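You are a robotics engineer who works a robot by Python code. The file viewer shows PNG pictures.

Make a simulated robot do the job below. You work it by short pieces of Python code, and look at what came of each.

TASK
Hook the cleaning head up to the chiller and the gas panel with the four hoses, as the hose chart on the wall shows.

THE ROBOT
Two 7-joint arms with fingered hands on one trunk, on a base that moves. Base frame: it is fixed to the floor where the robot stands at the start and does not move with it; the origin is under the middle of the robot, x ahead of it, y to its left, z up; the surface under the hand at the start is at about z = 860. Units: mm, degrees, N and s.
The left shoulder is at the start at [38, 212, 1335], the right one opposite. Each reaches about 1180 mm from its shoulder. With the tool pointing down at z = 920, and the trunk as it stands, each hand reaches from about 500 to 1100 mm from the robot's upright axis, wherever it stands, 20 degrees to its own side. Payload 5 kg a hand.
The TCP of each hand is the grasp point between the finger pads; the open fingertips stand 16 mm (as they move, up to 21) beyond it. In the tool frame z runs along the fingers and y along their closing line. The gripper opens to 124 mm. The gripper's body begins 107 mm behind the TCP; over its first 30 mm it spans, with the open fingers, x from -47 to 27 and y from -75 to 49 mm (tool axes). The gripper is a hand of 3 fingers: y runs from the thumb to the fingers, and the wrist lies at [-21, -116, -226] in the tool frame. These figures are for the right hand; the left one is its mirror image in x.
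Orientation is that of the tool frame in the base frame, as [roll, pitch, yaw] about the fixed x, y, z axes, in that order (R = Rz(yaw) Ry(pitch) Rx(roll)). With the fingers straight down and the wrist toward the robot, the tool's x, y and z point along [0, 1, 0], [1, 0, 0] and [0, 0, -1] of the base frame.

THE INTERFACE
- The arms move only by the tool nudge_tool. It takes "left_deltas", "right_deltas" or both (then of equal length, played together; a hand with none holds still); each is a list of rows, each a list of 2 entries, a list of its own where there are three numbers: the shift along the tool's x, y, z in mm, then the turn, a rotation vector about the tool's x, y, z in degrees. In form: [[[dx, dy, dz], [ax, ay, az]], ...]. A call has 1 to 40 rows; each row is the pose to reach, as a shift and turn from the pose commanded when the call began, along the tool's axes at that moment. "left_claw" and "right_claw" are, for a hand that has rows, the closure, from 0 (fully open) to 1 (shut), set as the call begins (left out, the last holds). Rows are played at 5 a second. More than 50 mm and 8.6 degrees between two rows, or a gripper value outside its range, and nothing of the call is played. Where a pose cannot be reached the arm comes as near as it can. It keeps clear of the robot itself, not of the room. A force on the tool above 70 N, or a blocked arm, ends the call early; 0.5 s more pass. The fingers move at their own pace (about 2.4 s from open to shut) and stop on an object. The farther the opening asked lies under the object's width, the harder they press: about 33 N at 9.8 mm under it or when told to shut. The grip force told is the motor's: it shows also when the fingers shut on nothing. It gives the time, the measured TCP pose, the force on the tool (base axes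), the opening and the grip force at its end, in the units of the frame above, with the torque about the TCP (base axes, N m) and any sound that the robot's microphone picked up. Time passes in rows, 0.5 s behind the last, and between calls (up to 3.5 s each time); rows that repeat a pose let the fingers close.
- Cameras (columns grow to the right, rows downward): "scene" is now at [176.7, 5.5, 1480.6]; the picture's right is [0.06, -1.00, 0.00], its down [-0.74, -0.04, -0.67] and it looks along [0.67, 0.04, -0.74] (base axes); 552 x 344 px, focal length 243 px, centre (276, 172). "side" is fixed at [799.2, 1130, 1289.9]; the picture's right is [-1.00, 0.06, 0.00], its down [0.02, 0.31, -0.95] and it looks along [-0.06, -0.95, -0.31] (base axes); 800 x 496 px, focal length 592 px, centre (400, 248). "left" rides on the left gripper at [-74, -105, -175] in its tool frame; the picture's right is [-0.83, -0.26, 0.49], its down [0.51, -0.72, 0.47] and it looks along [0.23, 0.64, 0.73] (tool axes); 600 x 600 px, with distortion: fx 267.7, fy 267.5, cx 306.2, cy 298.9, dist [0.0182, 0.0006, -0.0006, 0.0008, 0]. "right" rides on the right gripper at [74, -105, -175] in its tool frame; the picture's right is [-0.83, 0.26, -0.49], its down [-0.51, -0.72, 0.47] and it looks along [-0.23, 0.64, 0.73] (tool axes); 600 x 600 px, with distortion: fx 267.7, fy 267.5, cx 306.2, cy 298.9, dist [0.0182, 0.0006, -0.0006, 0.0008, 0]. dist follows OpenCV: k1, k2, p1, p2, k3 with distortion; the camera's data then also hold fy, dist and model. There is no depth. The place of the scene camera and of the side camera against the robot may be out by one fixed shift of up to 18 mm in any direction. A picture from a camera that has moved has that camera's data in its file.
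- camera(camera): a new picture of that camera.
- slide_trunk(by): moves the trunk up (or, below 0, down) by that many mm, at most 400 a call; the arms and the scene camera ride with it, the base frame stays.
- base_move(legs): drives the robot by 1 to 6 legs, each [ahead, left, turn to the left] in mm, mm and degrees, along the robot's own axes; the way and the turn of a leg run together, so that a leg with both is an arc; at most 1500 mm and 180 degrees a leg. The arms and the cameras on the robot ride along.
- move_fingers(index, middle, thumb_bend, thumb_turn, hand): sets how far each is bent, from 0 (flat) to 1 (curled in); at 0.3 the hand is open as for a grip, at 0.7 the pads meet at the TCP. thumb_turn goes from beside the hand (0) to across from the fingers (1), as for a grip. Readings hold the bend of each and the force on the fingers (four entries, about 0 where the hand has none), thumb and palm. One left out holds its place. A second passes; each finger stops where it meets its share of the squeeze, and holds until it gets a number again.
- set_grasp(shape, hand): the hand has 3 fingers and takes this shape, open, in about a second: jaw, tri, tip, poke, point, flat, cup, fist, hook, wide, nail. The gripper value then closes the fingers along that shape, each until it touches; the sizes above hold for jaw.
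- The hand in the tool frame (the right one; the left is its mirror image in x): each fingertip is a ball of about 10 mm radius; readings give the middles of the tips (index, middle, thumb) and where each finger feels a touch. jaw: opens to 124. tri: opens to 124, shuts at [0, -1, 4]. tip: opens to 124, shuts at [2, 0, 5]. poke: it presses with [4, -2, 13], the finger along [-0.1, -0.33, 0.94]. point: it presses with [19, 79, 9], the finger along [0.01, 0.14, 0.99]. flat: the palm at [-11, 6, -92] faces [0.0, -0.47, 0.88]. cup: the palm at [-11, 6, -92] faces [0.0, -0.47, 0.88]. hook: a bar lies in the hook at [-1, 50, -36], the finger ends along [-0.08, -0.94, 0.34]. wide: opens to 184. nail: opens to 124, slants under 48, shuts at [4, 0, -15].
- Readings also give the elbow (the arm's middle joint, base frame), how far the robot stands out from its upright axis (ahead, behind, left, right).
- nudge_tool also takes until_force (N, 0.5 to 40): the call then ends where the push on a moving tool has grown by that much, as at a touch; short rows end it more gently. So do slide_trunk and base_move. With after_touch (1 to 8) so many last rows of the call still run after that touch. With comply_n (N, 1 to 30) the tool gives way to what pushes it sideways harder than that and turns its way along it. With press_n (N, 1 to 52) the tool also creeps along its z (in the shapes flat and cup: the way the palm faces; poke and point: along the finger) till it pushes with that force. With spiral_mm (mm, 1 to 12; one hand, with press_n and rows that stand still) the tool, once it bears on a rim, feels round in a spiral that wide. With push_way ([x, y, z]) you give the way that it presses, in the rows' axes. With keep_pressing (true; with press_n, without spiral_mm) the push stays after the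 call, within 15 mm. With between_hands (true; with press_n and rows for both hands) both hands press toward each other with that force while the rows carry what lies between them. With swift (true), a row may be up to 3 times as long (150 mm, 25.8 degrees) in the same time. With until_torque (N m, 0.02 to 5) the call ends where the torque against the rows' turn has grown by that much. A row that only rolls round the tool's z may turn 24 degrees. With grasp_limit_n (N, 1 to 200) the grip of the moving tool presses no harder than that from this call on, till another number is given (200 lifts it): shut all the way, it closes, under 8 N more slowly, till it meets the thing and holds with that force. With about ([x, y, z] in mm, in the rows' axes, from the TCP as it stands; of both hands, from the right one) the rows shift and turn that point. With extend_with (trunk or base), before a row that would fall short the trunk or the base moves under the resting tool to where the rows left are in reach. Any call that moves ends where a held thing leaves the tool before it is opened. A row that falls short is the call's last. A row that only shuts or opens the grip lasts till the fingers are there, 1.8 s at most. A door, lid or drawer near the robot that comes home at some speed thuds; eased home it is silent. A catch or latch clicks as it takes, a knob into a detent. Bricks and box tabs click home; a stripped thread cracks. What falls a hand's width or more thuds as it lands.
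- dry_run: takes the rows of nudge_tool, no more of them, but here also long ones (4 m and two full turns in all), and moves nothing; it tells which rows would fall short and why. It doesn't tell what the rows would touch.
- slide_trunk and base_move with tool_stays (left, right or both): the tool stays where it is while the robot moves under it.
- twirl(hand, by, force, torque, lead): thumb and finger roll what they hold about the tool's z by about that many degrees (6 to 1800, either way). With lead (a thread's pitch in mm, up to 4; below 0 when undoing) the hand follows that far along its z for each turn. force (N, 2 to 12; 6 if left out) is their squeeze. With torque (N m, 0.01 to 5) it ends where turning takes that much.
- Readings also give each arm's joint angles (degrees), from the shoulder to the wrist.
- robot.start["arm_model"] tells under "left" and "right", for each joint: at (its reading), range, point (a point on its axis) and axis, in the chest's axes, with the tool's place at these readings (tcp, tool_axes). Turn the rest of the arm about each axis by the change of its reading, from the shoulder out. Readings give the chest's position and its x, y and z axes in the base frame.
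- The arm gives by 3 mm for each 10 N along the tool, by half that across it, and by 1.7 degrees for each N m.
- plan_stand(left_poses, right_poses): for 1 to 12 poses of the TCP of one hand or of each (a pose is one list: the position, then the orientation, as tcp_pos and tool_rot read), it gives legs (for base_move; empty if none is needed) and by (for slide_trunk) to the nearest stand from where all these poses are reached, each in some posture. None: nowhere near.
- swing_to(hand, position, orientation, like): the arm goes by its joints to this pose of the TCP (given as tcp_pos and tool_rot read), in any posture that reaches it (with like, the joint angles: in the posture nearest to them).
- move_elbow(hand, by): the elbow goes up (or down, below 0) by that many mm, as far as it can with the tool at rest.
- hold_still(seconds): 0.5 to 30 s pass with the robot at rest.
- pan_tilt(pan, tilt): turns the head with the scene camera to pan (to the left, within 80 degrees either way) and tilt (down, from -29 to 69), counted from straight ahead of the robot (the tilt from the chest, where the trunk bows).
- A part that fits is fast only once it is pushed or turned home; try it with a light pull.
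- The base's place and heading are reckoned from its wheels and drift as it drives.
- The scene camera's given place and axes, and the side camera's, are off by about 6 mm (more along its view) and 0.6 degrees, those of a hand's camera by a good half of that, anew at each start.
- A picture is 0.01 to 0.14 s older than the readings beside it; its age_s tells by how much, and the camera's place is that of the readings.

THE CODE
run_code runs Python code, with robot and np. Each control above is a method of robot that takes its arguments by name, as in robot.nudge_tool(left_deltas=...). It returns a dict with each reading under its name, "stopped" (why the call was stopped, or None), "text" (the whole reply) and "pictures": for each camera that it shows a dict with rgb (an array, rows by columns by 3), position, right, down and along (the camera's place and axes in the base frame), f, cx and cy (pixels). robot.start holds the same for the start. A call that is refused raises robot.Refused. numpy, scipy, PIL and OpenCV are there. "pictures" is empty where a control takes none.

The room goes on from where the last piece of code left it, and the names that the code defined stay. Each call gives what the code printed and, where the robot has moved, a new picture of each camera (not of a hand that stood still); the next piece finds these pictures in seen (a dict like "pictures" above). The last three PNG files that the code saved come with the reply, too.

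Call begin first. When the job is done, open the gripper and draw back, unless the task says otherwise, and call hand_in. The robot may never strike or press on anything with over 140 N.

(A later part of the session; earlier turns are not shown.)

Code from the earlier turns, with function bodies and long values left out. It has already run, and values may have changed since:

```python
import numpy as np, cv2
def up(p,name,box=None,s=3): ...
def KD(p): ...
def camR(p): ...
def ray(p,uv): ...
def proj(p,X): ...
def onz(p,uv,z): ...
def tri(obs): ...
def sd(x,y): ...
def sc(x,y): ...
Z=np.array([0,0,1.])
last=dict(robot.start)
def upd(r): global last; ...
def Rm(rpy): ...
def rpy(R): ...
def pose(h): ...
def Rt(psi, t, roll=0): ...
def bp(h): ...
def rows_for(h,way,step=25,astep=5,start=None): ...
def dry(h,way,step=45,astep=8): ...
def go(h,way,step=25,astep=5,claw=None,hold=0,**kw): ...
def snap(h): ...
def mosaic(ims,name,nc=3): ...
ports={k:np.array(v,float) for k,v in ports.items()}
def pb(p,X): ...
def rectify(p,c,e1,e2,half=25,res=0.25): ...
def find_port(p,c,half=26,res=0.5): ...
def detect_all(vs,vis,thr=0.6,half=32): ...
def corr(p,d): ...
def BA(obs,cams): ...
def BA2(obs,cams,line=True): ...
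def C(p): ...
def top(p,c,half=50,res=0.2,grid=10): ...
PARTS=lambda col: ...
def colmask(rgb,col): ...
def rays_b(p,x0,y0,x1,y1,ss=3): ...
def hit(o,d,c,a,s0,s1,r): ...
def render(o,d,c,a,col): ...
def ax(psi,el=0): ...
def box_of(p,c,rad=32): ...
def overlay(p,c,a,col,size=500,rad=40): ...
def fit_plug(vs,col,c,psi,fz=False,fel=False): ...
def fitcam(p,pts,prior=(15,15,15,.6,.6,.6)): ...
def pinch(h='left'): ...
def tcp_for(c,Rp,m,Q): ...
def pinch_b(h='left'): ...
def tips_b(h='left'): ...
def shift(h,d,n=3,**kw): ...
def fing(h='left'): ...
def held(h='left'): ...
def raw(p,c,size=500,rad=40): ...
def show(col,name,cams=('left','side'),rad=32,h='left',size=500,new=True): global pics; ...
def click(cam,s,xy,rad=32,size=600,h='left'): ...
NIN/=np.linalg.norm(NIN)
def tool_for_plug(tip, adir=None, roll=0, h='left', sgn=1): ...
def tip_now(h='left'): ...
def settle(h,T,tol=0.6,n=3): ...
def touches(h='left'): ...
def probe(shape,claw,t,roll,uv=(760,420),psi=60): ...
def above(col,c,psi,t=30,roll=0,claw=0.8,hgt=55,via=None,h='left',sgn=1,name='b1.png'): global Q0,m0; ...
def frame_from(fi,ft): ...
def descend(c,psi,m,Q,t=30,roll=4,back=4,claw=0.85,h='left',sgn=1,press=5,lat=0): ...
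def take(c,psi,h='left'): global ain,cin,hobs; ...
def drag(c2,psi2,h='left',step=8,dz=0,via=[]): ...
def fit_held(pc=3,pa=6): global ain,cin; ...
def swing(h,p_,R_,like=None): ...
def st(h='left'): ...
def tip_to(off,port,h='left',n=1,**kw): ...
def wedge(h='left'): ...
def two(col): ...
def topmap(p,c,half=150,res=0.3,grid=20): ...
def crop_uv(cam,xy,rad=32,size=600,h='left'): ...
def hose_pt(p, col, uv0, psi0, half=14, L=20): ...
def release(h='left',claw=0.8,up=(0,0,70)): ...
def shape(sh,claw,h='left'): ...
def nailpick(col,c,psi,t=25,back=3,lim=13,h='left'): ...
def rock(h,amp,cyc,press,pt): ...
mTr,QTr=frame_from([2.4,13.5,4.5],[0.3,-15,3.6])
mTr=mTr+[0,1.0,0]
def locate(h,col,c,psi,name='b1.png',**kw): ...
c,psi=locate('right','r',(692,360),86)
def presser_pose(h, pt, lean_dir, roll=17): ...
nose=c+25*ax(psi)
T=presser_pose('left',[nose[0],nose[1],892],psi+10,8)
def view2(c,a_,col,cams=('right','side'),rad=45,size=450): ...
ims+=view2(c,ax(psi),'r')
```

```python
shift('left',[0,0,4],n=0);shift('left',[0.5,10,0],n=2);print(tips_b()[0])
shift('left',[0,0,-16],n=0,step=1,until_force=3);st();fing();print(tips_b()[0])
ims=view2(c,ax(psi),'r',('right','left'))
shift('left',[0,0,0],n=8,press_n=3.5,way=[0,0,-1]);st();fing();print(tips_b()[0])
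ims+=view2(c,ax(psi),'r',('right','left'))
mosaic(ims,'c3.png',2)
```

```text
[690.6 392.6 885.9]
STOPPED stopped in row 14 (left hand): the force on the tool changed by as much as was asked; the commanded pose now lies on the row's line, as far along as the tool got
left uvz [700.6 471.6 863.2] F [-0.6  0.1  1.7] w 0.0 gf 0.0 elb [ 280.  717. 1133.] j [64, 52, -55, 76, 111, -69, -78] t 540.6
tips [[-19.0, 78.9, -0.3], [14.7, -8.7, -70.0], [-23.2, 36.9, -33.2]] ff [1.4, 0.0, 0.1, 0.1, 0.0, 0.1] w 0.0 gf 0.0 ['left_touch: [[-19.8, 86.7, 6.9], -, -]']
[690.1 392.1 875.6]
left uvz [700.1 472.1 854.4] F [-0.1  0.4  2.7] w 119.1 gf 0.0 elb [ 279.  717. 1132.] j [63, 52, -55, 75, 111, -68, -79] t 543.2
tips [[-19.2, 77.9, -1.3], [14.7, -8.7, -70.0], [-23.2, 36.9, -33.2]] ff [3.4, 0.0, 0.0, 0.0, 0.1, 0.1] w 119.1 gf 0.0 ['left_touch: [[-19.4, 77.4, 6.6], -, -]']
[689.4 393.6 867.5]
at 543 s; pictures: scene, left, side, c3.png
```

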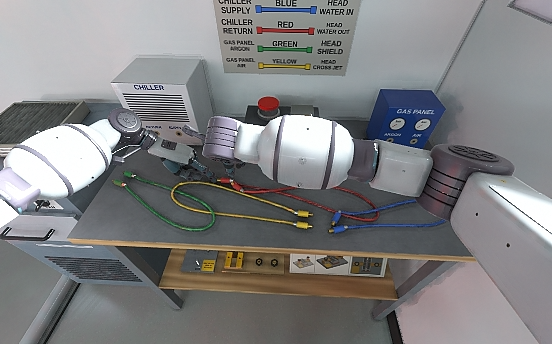

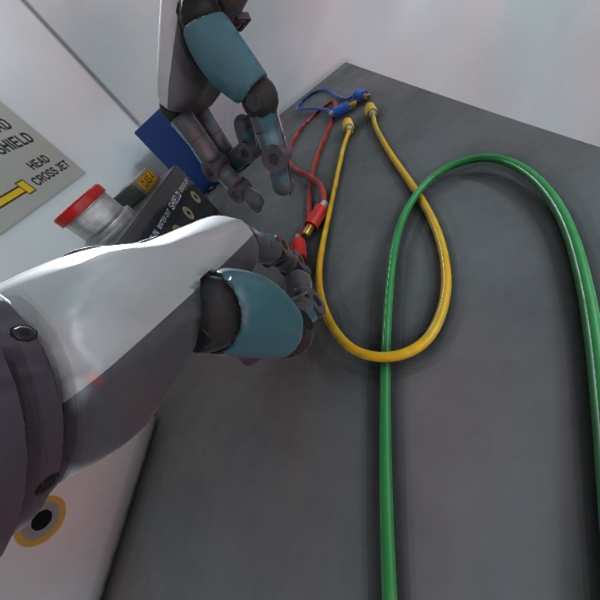

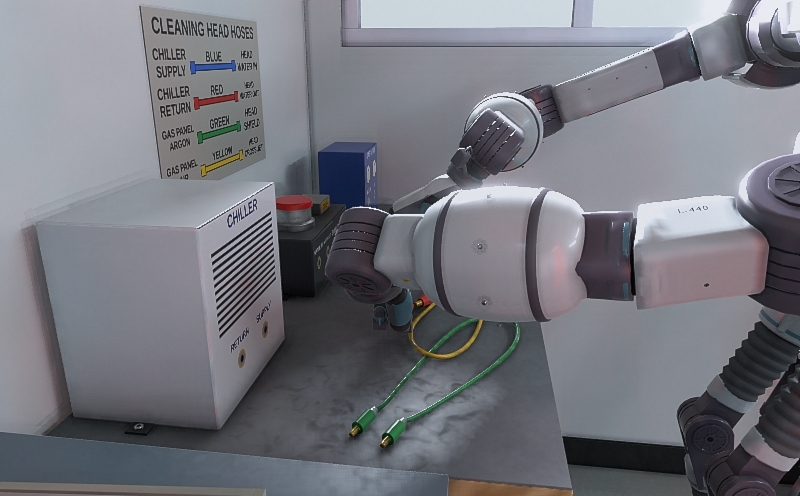

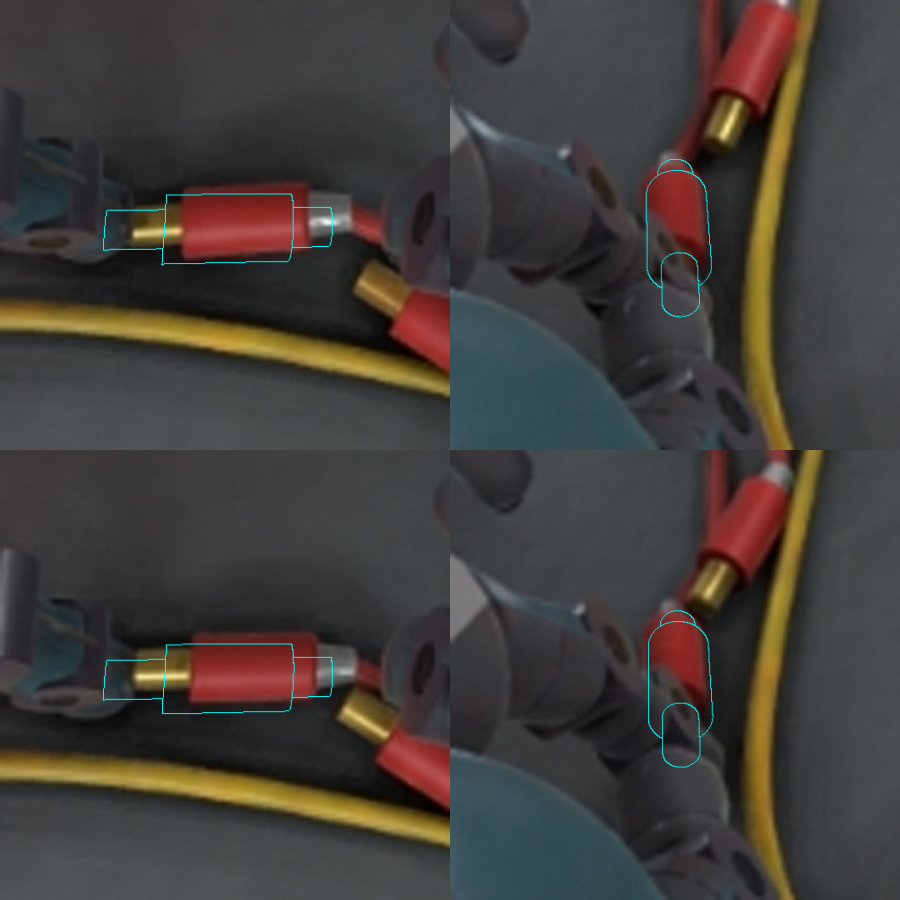

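```python
shift('left',[0,15,60],n=0,step=15)
upd(robot.set_grasp(shape='poke',hand='left'));shift('left',[0,0,0],n=3);fing()
c,psi=locate('right','r',(690,355),86)
def presser_pose(h,pt,lean_dir,roll=17,off=(0,1.5,11.5)):
    ft=np.array(last[h+'_fingertips'][0],float)+off
    R=Rt(lean_dir-90,0,-roll) if h=='left' else Rt(lean_dir-90,0,-roll);return np.array(pt,float)-R@ft,R
nose=c+23*ax(psi)
T=presser_pose('left',[nose[0],nose[1],905],psi,15)
print(T[0],T[0]+T[1]@[21,-116,-226]);print(dry('left',[T,(T[0]-[0,0,35],T[1])]))
go('left',[T],step=20,hold=1)
T=presser_pose('left',[nose[0],nose[1],880],psi,15);go('left',[T],step=10,hold=2);settle('left',T);st()
ims=view2(c,ax(psi),'r',('right','left'))
shift('left',[0,0,-14],n=0,step=1,until_force=3);st();fing();print(tips_b()[0])
ims+=view2(c,ax(psi),'r',('right','left'))
mosaic(ims,'c3.png',2)
```

```text
tips [[-3.2, 2.2, 3.5], [12.5, -4.7, -56.7], [-7.4, -4.3, -49.9]] ff [0.0, 0.0, 0.0, 0.2, 0.1, 0.0] w 0.0 gf 0.2 []
plug [690.6 354.6 868. ] 86.6 0.128
[695.6 384.8 918.5] [ 726.7  553.8 1106.8]
every row is in reach
left fingertips at the last pose, as now bent (base frame): [[753.0, 240.0, 879.0], [775.0, 256.0, 937.0], [755.0, 260.0, 930.0]]
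err [-0.6  0.8  0.3] 0.5
left uvz [695.4 385.3 894.1] F [-0.1  0.4  0.9] w 0.0 gf 0.1 elb [ 302.  692. 1116.] j [64, 47, -53, 77, 114, -73, -81] t 552.3
STOPPED stopped in row 13 (left hand): the force on the tool changed by as much as was asked; the commanded pose now lies on the row's line, as far along as the tool got
left uvz [695.2 384.9 884. ] F [-0.4  0.1  1.1] w 0.0 gf 0.0 elb [ 304.  687. 1117.] j [64, 47, -53, 76, 114, -73, -82] t 555.5
tips [[-3.6, 1.8, 3.7], [12.5, -4.7, -56.7], [-7.4, -4.3, -49.9]] ff [0.9, 0.1, 0.0, 0.0, 0.1, 0.0] w 0.0 gf 0.0 ['left_touch: [[-3.8, 5.2, 13.5], -, -]']
[691.5 382.3 880.9]
at 556 s; pictures: scene, left, side, b1.png, c3.png
```

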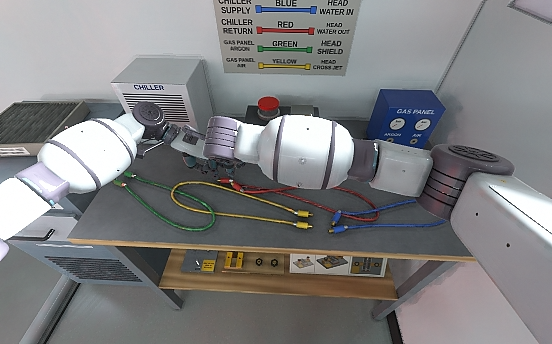

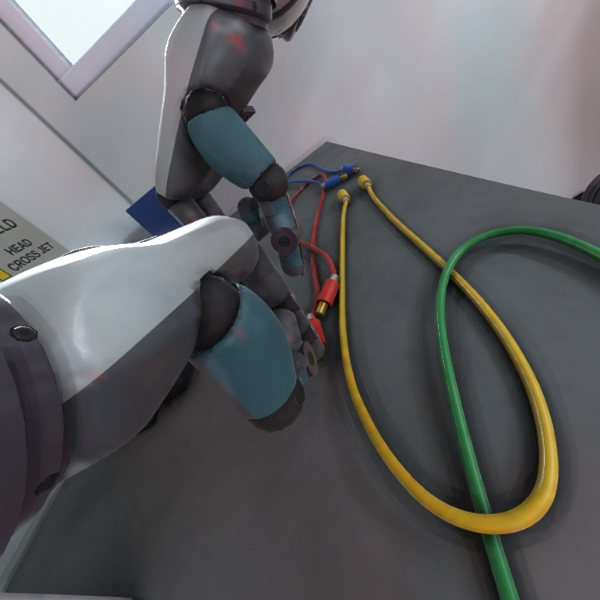

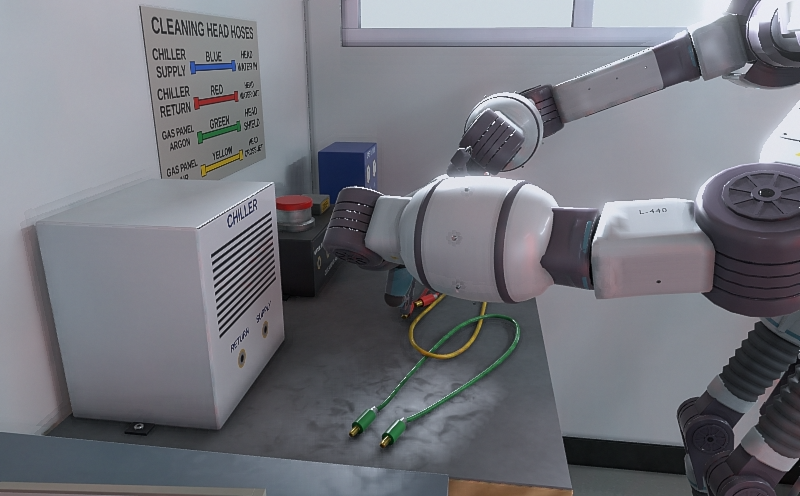

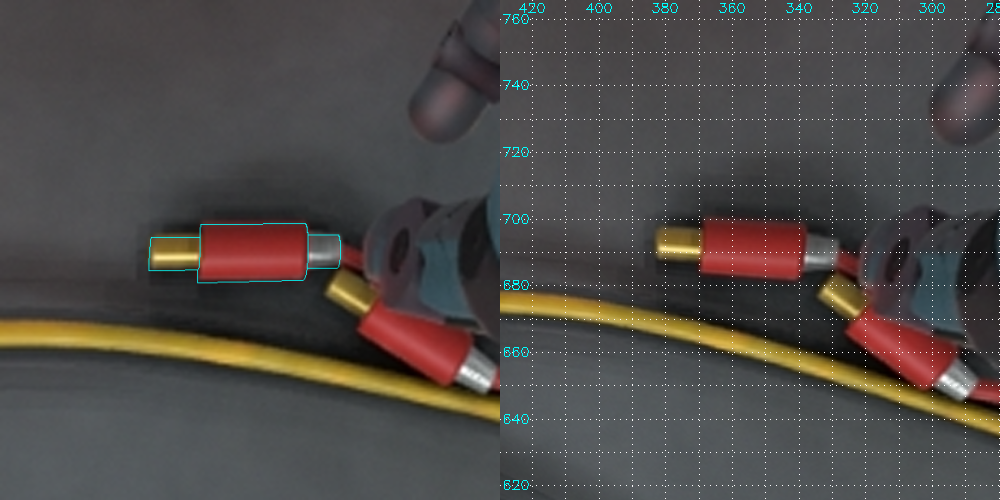

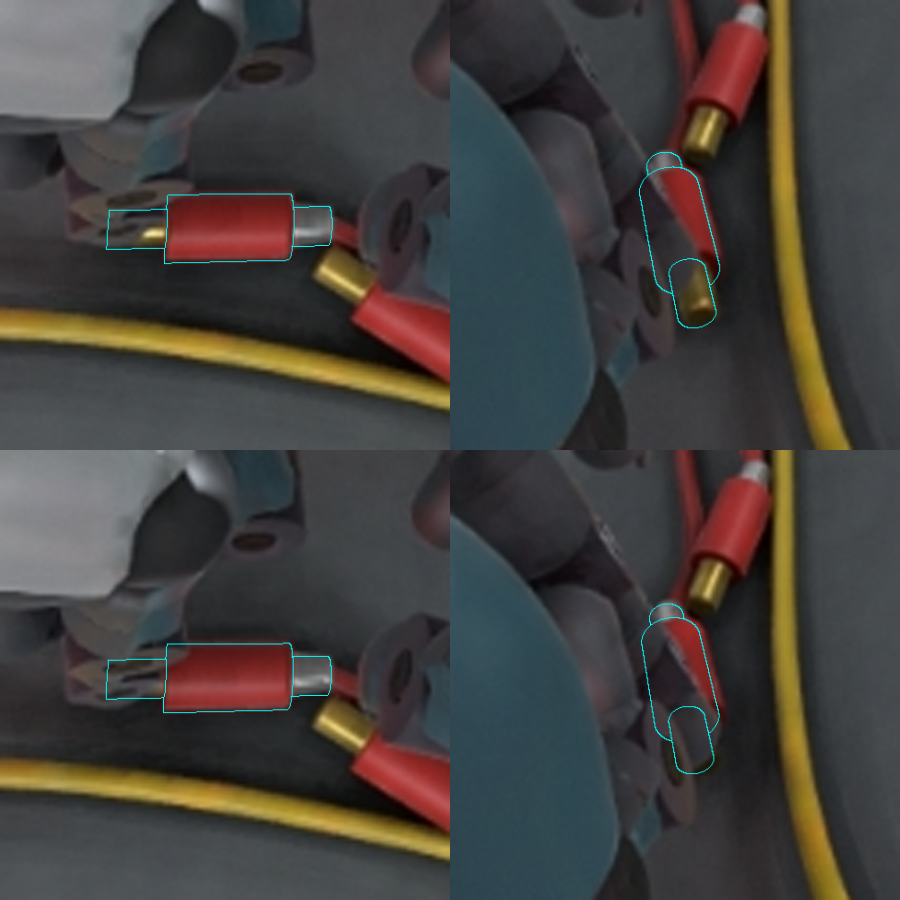

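```python
shift('left',[0,0,-3],n=2,step=1);st();fing();print(tips_b()[0])
ims=view2(c,ax(psi),'r',('right','left'))
mosaic(ims,'c3.png',2)
```

```text
left uvz [695.4 385.2 882.4] F [0.  1.5 5.3] w 0.0 gf 0.0 elb [ 305.  686. 1111.] j [64, 46, -53, 76, 114, -73, -82] t 556.6
tips [[-5.2, 0.4, 3.7], [12.5, -4.7, -56.7], [-7.4, -4.3, -49.9]] ff [5.4, 0.0, 0.1, 0.1, 0.1, 0.0] w 0.0 gf 0.0 ['left_touch: [[-4.5, 5.1, 14.2], -, -]']
[690.2 384.1 878.9]
at 557 s; pictures: scene, side, c3.png
```

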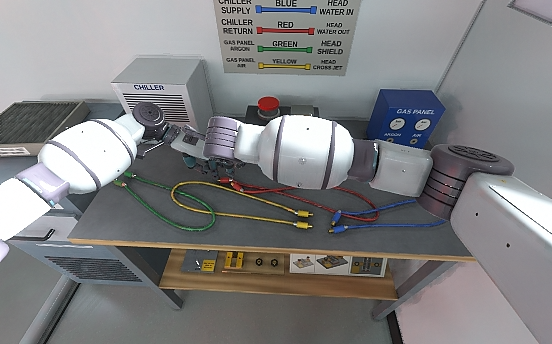

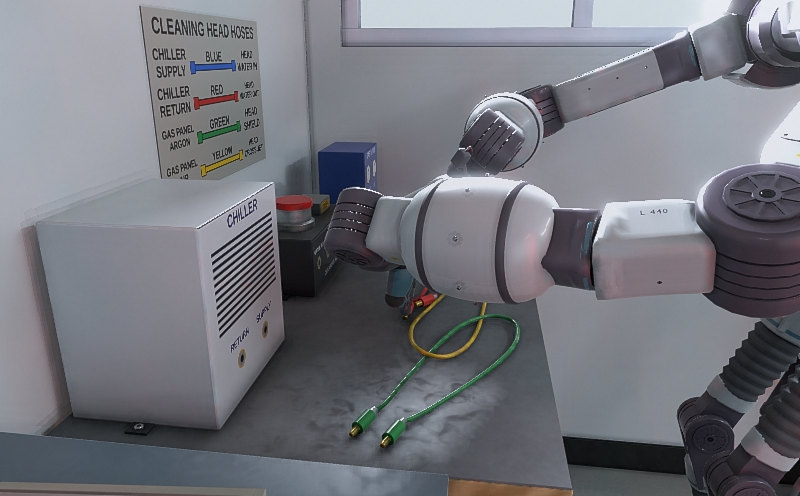

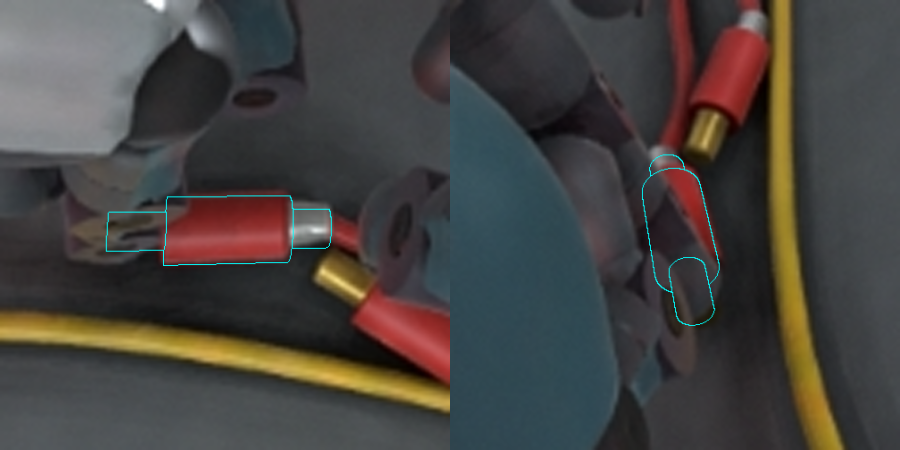

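```python
shift('left',[0,0,-3],n=2,step=1);st();fing();print(tips_b()[0])
pr,pl=snap('right'),snap('left')
ims=[]
for el in(0,-13):
    a_=ax(psi,el);cc=c+15*ax(psi)+[0,0,-8]+8*np.cross(a_,np.cross(Z,ax(psi)))-15*a_
    ims+=[overlay(k,cc,a_,'r',500,35) for k in(pr,pl)]
print(cc)
mosaic(ims,'c3.png',2)
```

```text
left uvz [694.6 385.3 882.5] F [-0.1  1.2 11. ] w 0.0 gf 0.1 elb [ 304.  686. 1113.] j [64, 46, -53, 76, 114, -73, -82] t 558.0
tips [[-4.3, 0.6, 4.0], [12.5, -4.7, -56.7], [-7.4, -4.3, -49.9]] ff [11.3, 0.1, 0.0, 0.1, 0.0, 0.1] w 0.0 gf 0.1 ['left_touch: [[-3.1, 4.8, 14.3], -, -]']
[690.2 383.9 878.8]
[690.7 356.8 871.2]
at 558 s; pictures: scene, side, c3.png
```

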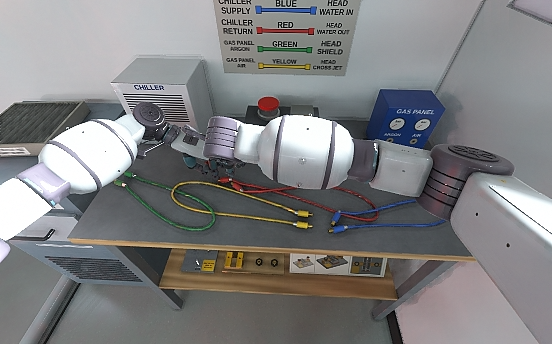

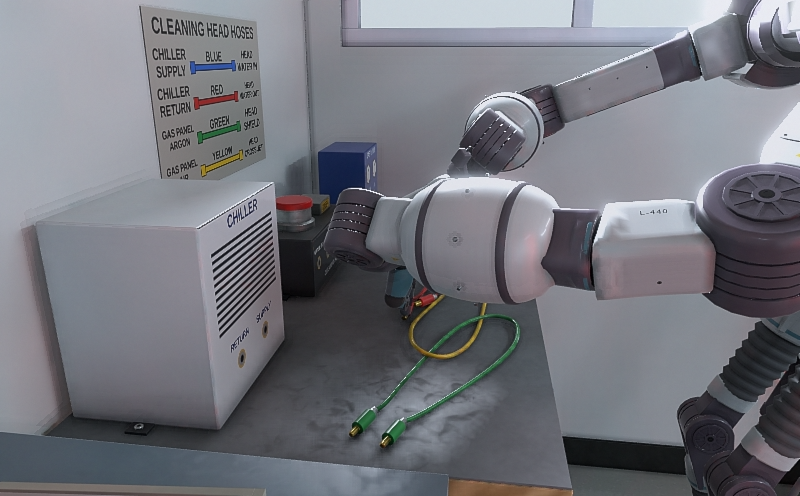

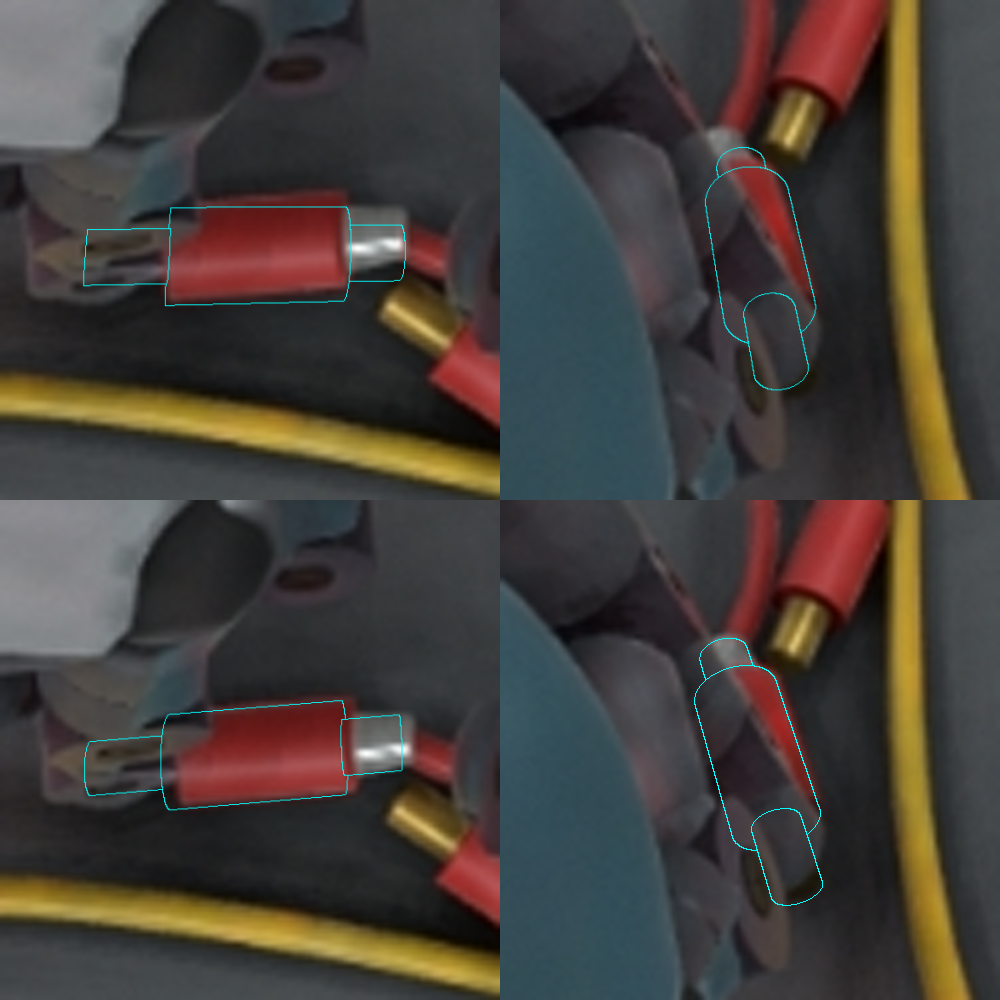

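```python
shift('left',[0,0,2.5],n=1);st()
ap=ax(psi,-13);cp=cc-1.5*ax(psi)
pin=cp-6*ap;print(pin)
Rp=Rt(psi,27,3)
T0=tcp_for(pin+[0,-18,30],Rp,mTr,QTr);T=tcp_for(pin+[0,0,1],Rp,mTr,QTr)
print(dry('right',[T0,T],step=10))
```

```text
left uvz [694.8 385.4 882.1] F [-0.1  0.7  4.3] w 0.0 gf 0.0 elb [ 304.  686. 1113.] j [64, 46, -53, 76, 114, -73, -82] t 558.9
[690.3 349.5 872.5]
every row is in reach
right fingertips at the last pose, as now bent (base frame): [[765.0, 204.0, 868.0], [731.0, 171.0, 919.0], [725.0, 214.0, 872.0]]
at 559 s; pictures: scene, side
```

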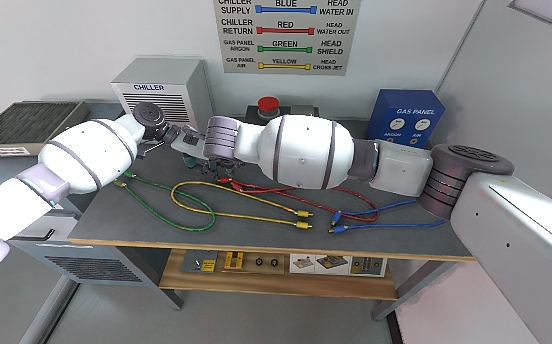

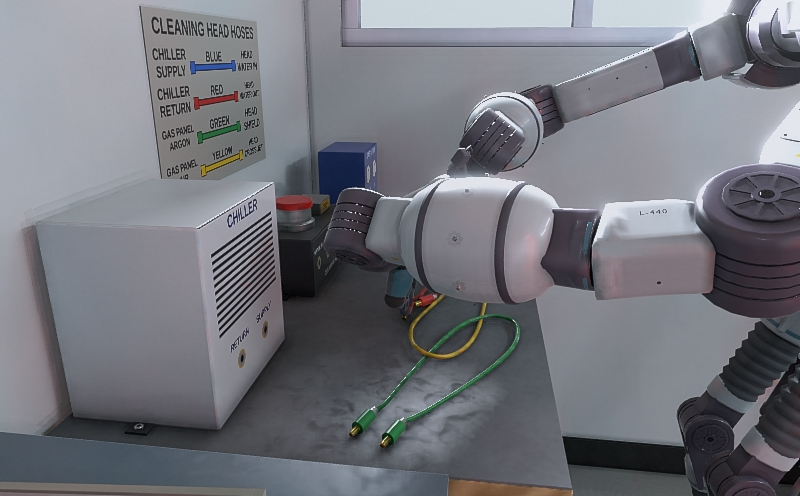

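```python
Rp=Rt(psi,27,1.5)
T0=tcp_for(pin+[0,-18,30],Rp,mTr,QTr);go('right',[T0],step=10,claw=0.85,hold=2,until_force=4);st('right');st('left')
T=tcp_for(pin+[0,-3,8],Rp,mTr,QTr);go('right',[T],step=5,hold=2,until_force=4);st('right');print(tips_b('right')[[0,2]])
T=tcp_for(pin+[0,0,1.2],Rp,mTr,QTr);go('right',[T],step=2,hold=2,until_force=4);settle('right',T);st('right');st('left');fing('right');print(tips_b('right')[[0,2]])
mosaic(view2(cp,ap,'r',('right','left'),40,500),'c3.png',2)
```

```text
right uvz [689.1 328.4 903. ] F [-0.2  1.  -0.4] w 18.4 gf 0.0 elb [ 442. -196. 1128.] j [80, 21, -86, 99, 26, -65, 105] t 560.8
left uvz [695.4 384.6 882.4] F [0.  1.9 4.9] w 0.0 gf 0.0 elb [ 304.  688. 1114.] j [64, 46, -53, 76, 114, -73, -82] t 560.8
right uvz [690.6 343.7 884.1] F [ 0.3 -1.5 -0.5] w 18.4 gf 0.0 elb [ 441. -185. 1117.] j [79, 19, -87, 96, 26, -63, 105] t 562.6
[[709.3 345.3 879.3]
 [670.2 347.8 882.1]]
err [-0.5 -0.7  0.9] 0.5
right uvz [689.2 345.7 877.6] F [-0.1 -0.4  0.5] w 15.2 gf 0.7 elb [ 440. -180. 1117.] j [78, 18, -87, 96, 24, -63, 106] t 567.1
left uvz [695.5 384.1 882.3] F [1.2 2.  4.6] w 0.0 gf 0.0 elb [ 305.  687. 1113.] j [64, 46, -53, 76, 114, -73, -82] t 567.1
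tips [[3.0, 16.6, 4.7], [-12.2, -5.0, -59.2], [0.4, -18.3, 3.7]] ff [0.2, 0.1, 0.0, 0.1, 0.5, 0.0] w 15.2 gf 0.7 ['right_touch: [-, -, [0.3, -7.7, 3.9]]']
[[706.2 348.3 874.3]
 [671.2 350.2 875. ]]
at 567 s; pictures: scene, right, side, c3.png
```

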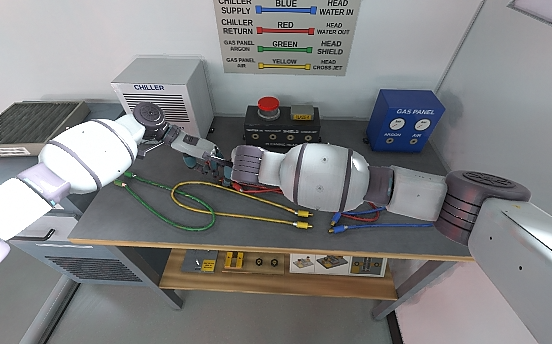

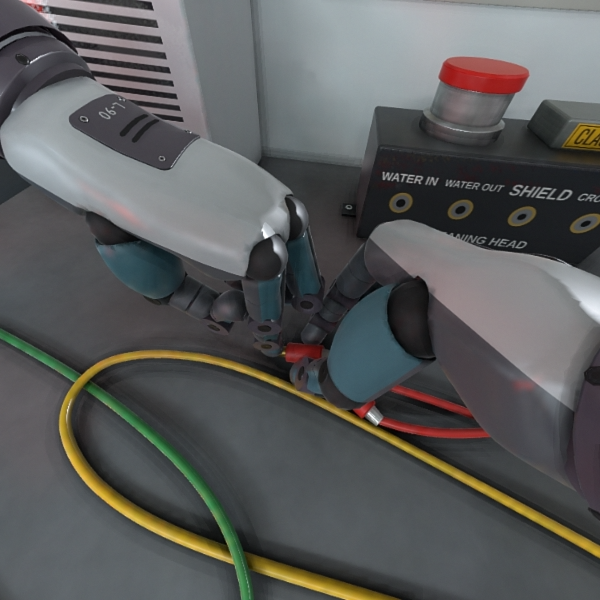

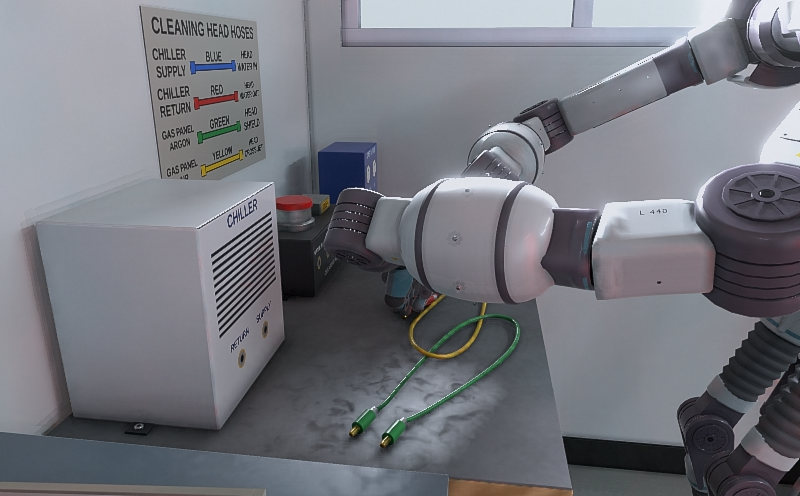

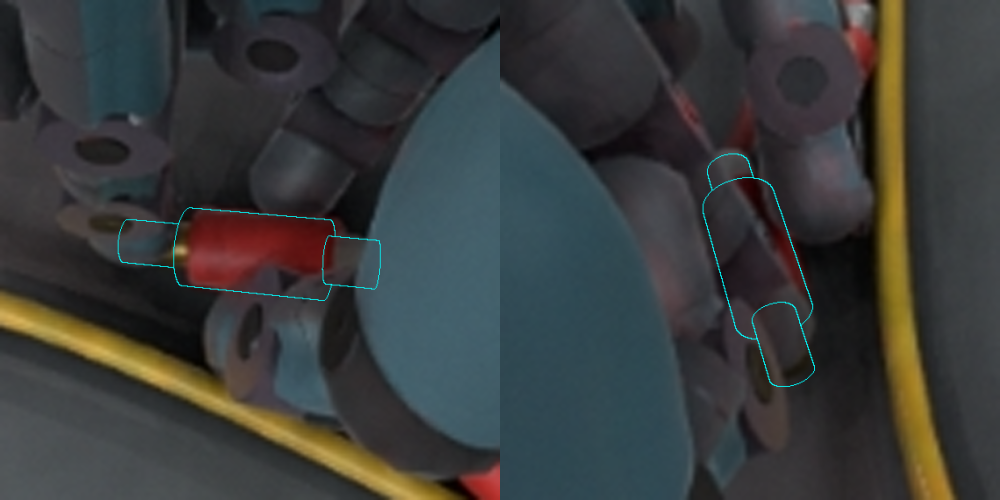

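```python
shift('right',[0.5,0,-1.4],n=1);print(tips_b('right')[[0,2]])
shift('right',[0,0,0],n=7,claw=1.0,grasp_limit_n=25);st('right');fing('right')
tp0,tR0=bp('right');cin=tR0.T@(cp-tp0);ain=tR0.T@ap;hobs=[];wedge('right')
shift('left',[0,6,12],n=0,step=4);shift('left',[0,120,120],n=0,step=30);fing('right')
def two(col,h='left',cams=None): return [overlay(snap(k),*held(h),col,400,32) for k in (cams or (h,'side'))]
ims=two('r','right')
shift('right',[10,0,15],step=4,n=1);fing('right');ims+=two('r','right')
shift('right',[30,0,30],step=8,n=1);fing('right');ims+=two('r','right')
upd(robot.hold_still(seconds=4));fing('right');ims+=two('r','right');st('right')
mosaic(ims[::2]+ims[1::2],'b3.png',len(ims)//2)
```

```text
[[707.  349.  874.2]
 [672.  351.  874.9]]
right uvz [689.7 346.5 877. ] F [-0.7  0.5 -0.2] w 15.7 gf 10.9 elb [ 437. -184. 1118.] j [78, 18, -87, 96, 24, -63, 106] t 569.7
tips [[3.2, 14.8, 3.4], [-12.3, -2.5, -69.6], [0.7, -16.1, 3.1]] ff [8.8, 0.0, 0.1, 0.0, 10.1, 0.0] w 15.7 gf 10.9 ['right_touch: [[1.5, 7.8, 4.9], -, [1.2, -7.6, 4.6]]']
contacts above axis [0.9, 0.9] middles [3.1, 1.8]
tips [[3.2, 16.1, 5.2], [-12.5, -3.5, -71.3], [-0.3, -14.4, 3.2]] ff [9.0, 0.1, 0.0, 0.0, 10.7, 0.1] w 13.9 gf 10.9 ['right_touch: [[1.3, 8.7, 5.0], -, [-0.9, -9.2, 4.8]]']
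tips [[3.5, 15.4, 5.3], [-12.5, -3.5, -71.3], [-0.3, -14.4, 3.2]] ff [9.1, 0.1, 0.1, 0.0, 9.4, 0.1] w 14.1 gf 11.4 ['right_touch: [[2.1, 8.9, 5.3], -, [1.5, -6.9, 4.2]]']
tips [[3.5, 15.4, 5.3], [-12.5, -3.5, -71.3], [-0.3, -14.4, 3.2]] ff [9.2, 0.0, 0.1, 0.1, 9.4, 0.0] w 14.1 gf 11.1 ['right_touch: [[2.0, 7.4, 5.3], -, [1.3, -6.7, 4.2]]']
tips [[3.3, 15.8, 4.4], [-12.5, -3.5, -71.3], [0.9, -14.7, 2.8]] ff [9.6, 0.0, 0.0, 0.1, 9.6, 0.0] w 14.5 gf 11.0 ['right_touch: [[2.5, 9.7, 5.0], -, [1.2, -7.0, 2.9]]']
right uvz [731.  346.7 920.6] F [ 0.5 -0.   0. ] w 14.5 gf 11.0 elb [ 459. -176. 1144.] j [82, 18, -85, 93, 30, -63, 101] t 579.9
at 580 s; pictures: scene, right, left, side, b3.png
```

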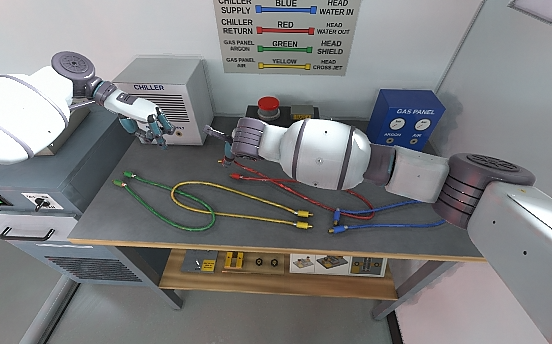

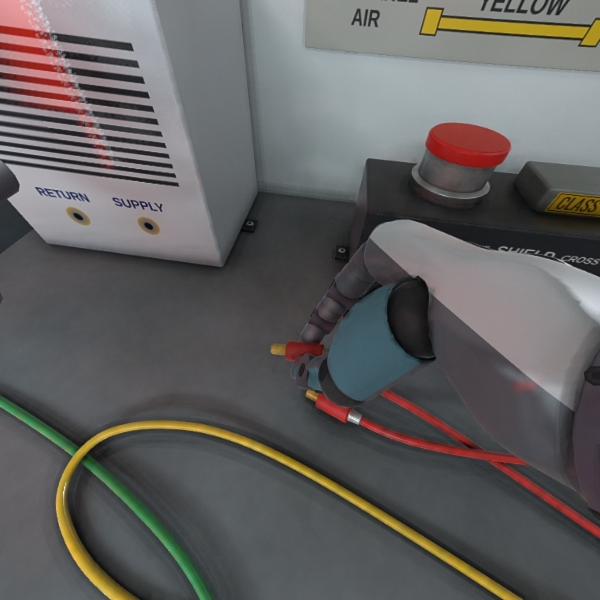

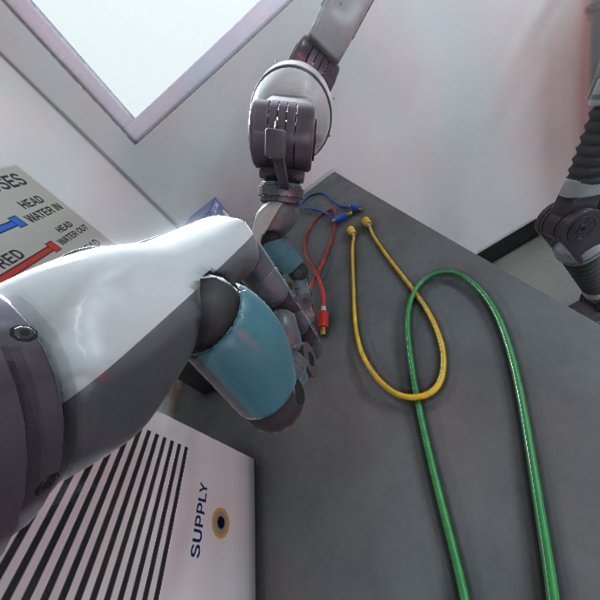

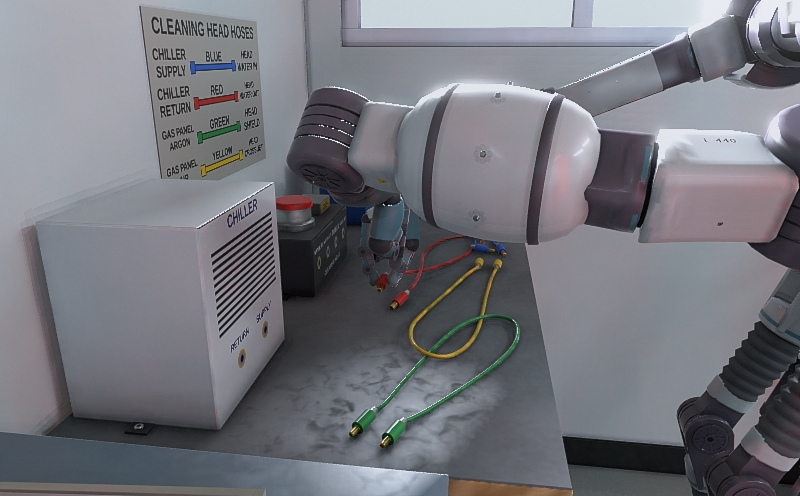

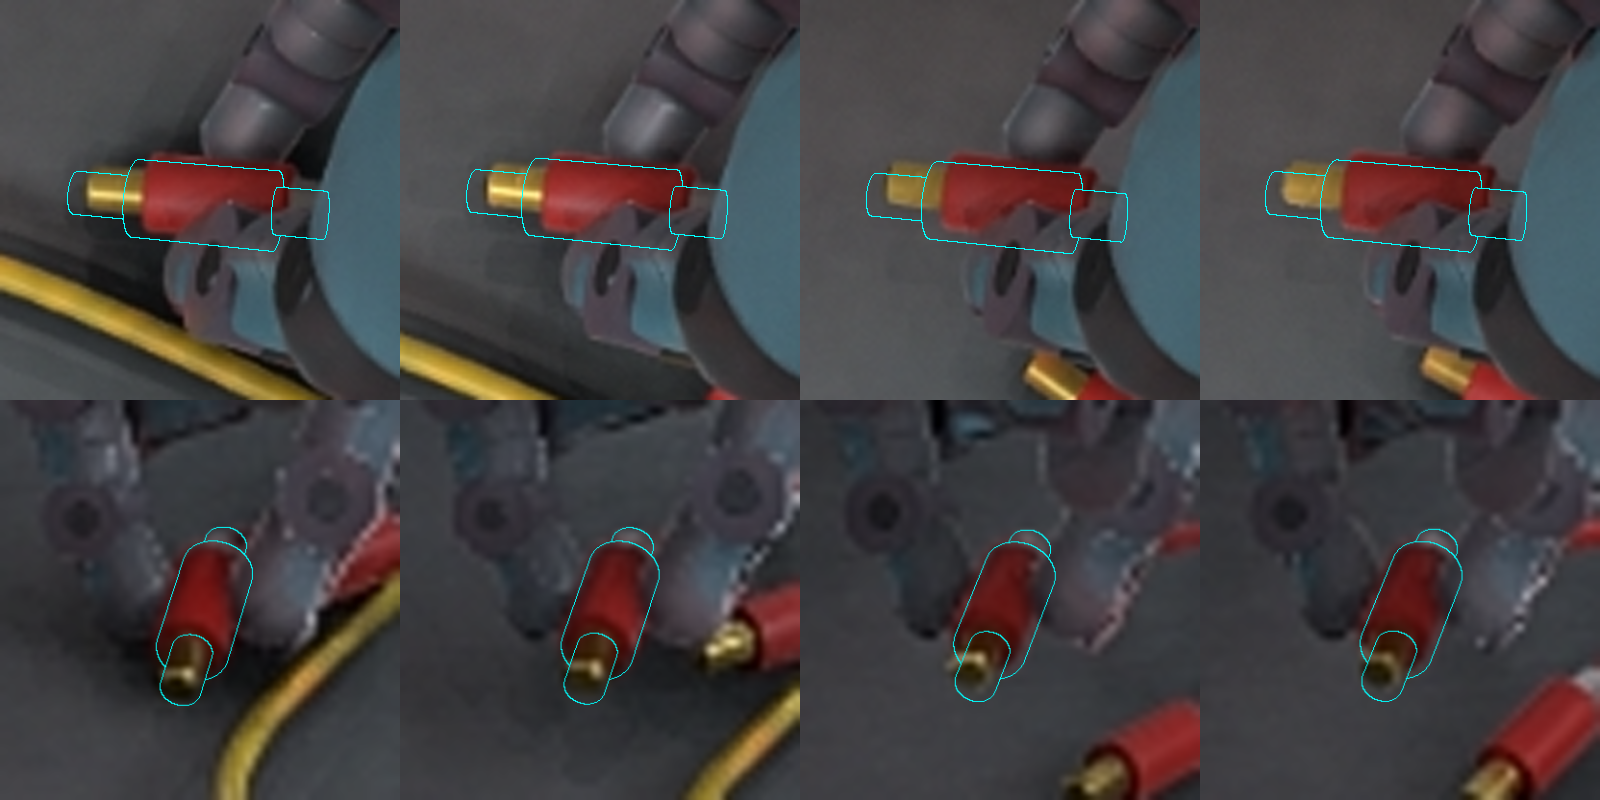

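```python
show('r','b2.png',('right','side'),h='right',size=600)
for roll in (0,20,35):
    T=tool_for_plug(ports['wout']-25*NIN,roll=roll,h='right')
    print(roll,T[0]+T[1]@[-21,-116,-226],dry('right',[T,(T[0]+[40,0,0],T[1])],step=25,astep=5).split('\n')[0])
```

```text
{'right': (250, 303, 350, 403), 'side': (356, 255, 408, 307)}
0 [ 649.5  335.3 1076.7] every row is in reach
20 [ 650.   271.9 1110.4] every row is in reach
35 [ 650.3  218.8 1120.3] every row is in reach
at 580 s; pictures: scene, side, b2.png
```

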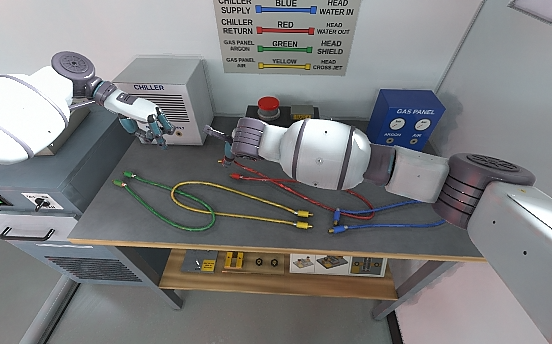

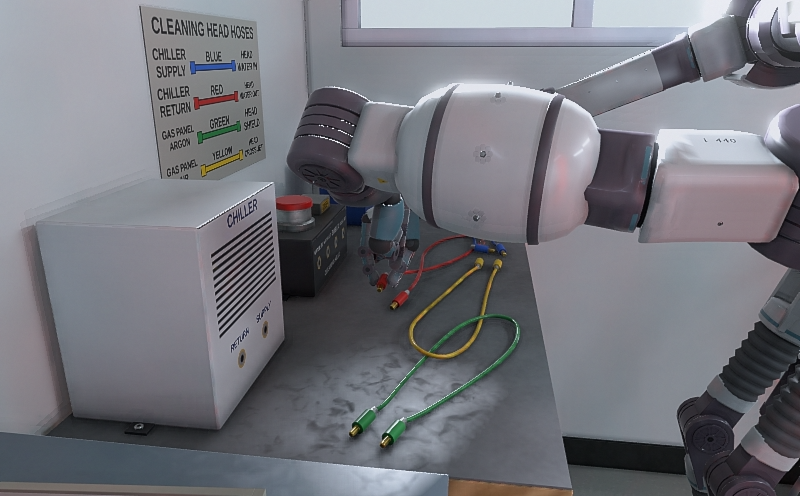

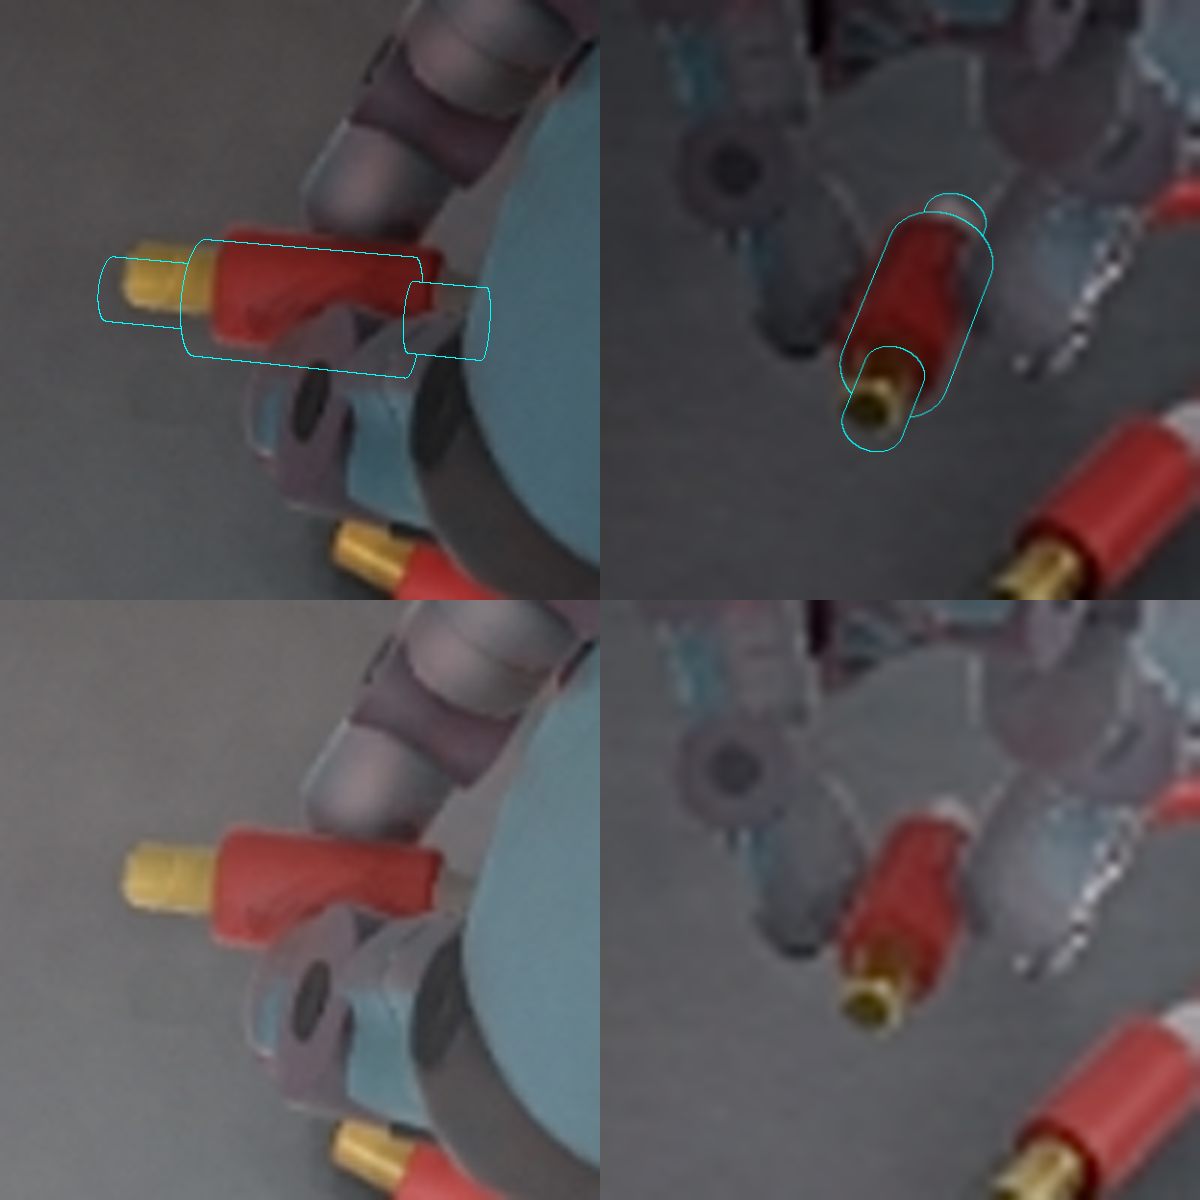

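```python
hobs=[]
click('right',28.5,(133,274),h='right');click('right',15,(222,287),h='right');click('right',-15,(433,303),h='right');click('side',28.5,(870,406),h='right');click('side',-25,(948,226),h='right')
fit_held()
shift('left',[-60,100,60],n=0,step=30)
T=tool_for_plug(ports['wout']-20*NIN,roll=15,h='right')
T1=tool_for_plug(ports['wout']+[-55,50,8],ax(35),roll=10,h='right')
print(dry('right',[T1,T],step=25,astep=5).split('\n')[0])
go('right',[T1,T],step=10,astep=3.5,hold=2);fing('right')
if not last['stopped']: settle('right',T)
st('right');print(tip_now('right')[0]-ports['wout'])
hobs=[];show('r','b2.png',('right','side','left'),h='right',size=600)
```

```text
change [-2.4  2.5 -1.3 -3.3  1.4] res [-0.5  0.3  0.  -0.3  0.3  0.6 -0.5  0.1 -0.6 -0.5] cin [2.8 2.3 7.9] ain [0.797, -0.093, 0.597]
every row is in reach
tips [[3.3, 15.8, 4.4], [-12.5, -3.5, -71.3], [0.9, -14.7, 2.8]] ff [9.0, 0.0, 0.0, 0.0, 9.0, 0.0] w 14.3 gf 11.3 ['right_touch: [[1.4, 9.3, 4.9], -, [1.5, -7.3, 3.9]]']
err [-1.8 -0.9 -0.5] 0.53
right uvz [810.2 209.9 918.6] F [-0.1 -0.6 -0.1] w 14.2 gf 11.0 elb [ 434.  -81. 1079.] j [72, 6, -67, 77, 14, -108, 164] t 590.5
[-21.9  -1.2  -0.7]
{'right': (256, 303, 354, 401), 'side': (329, 229, 375, 275), 'left': (233, 287, 269, 323)}
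at 591 s; pictures: scene, right, left, side, b2.png
```

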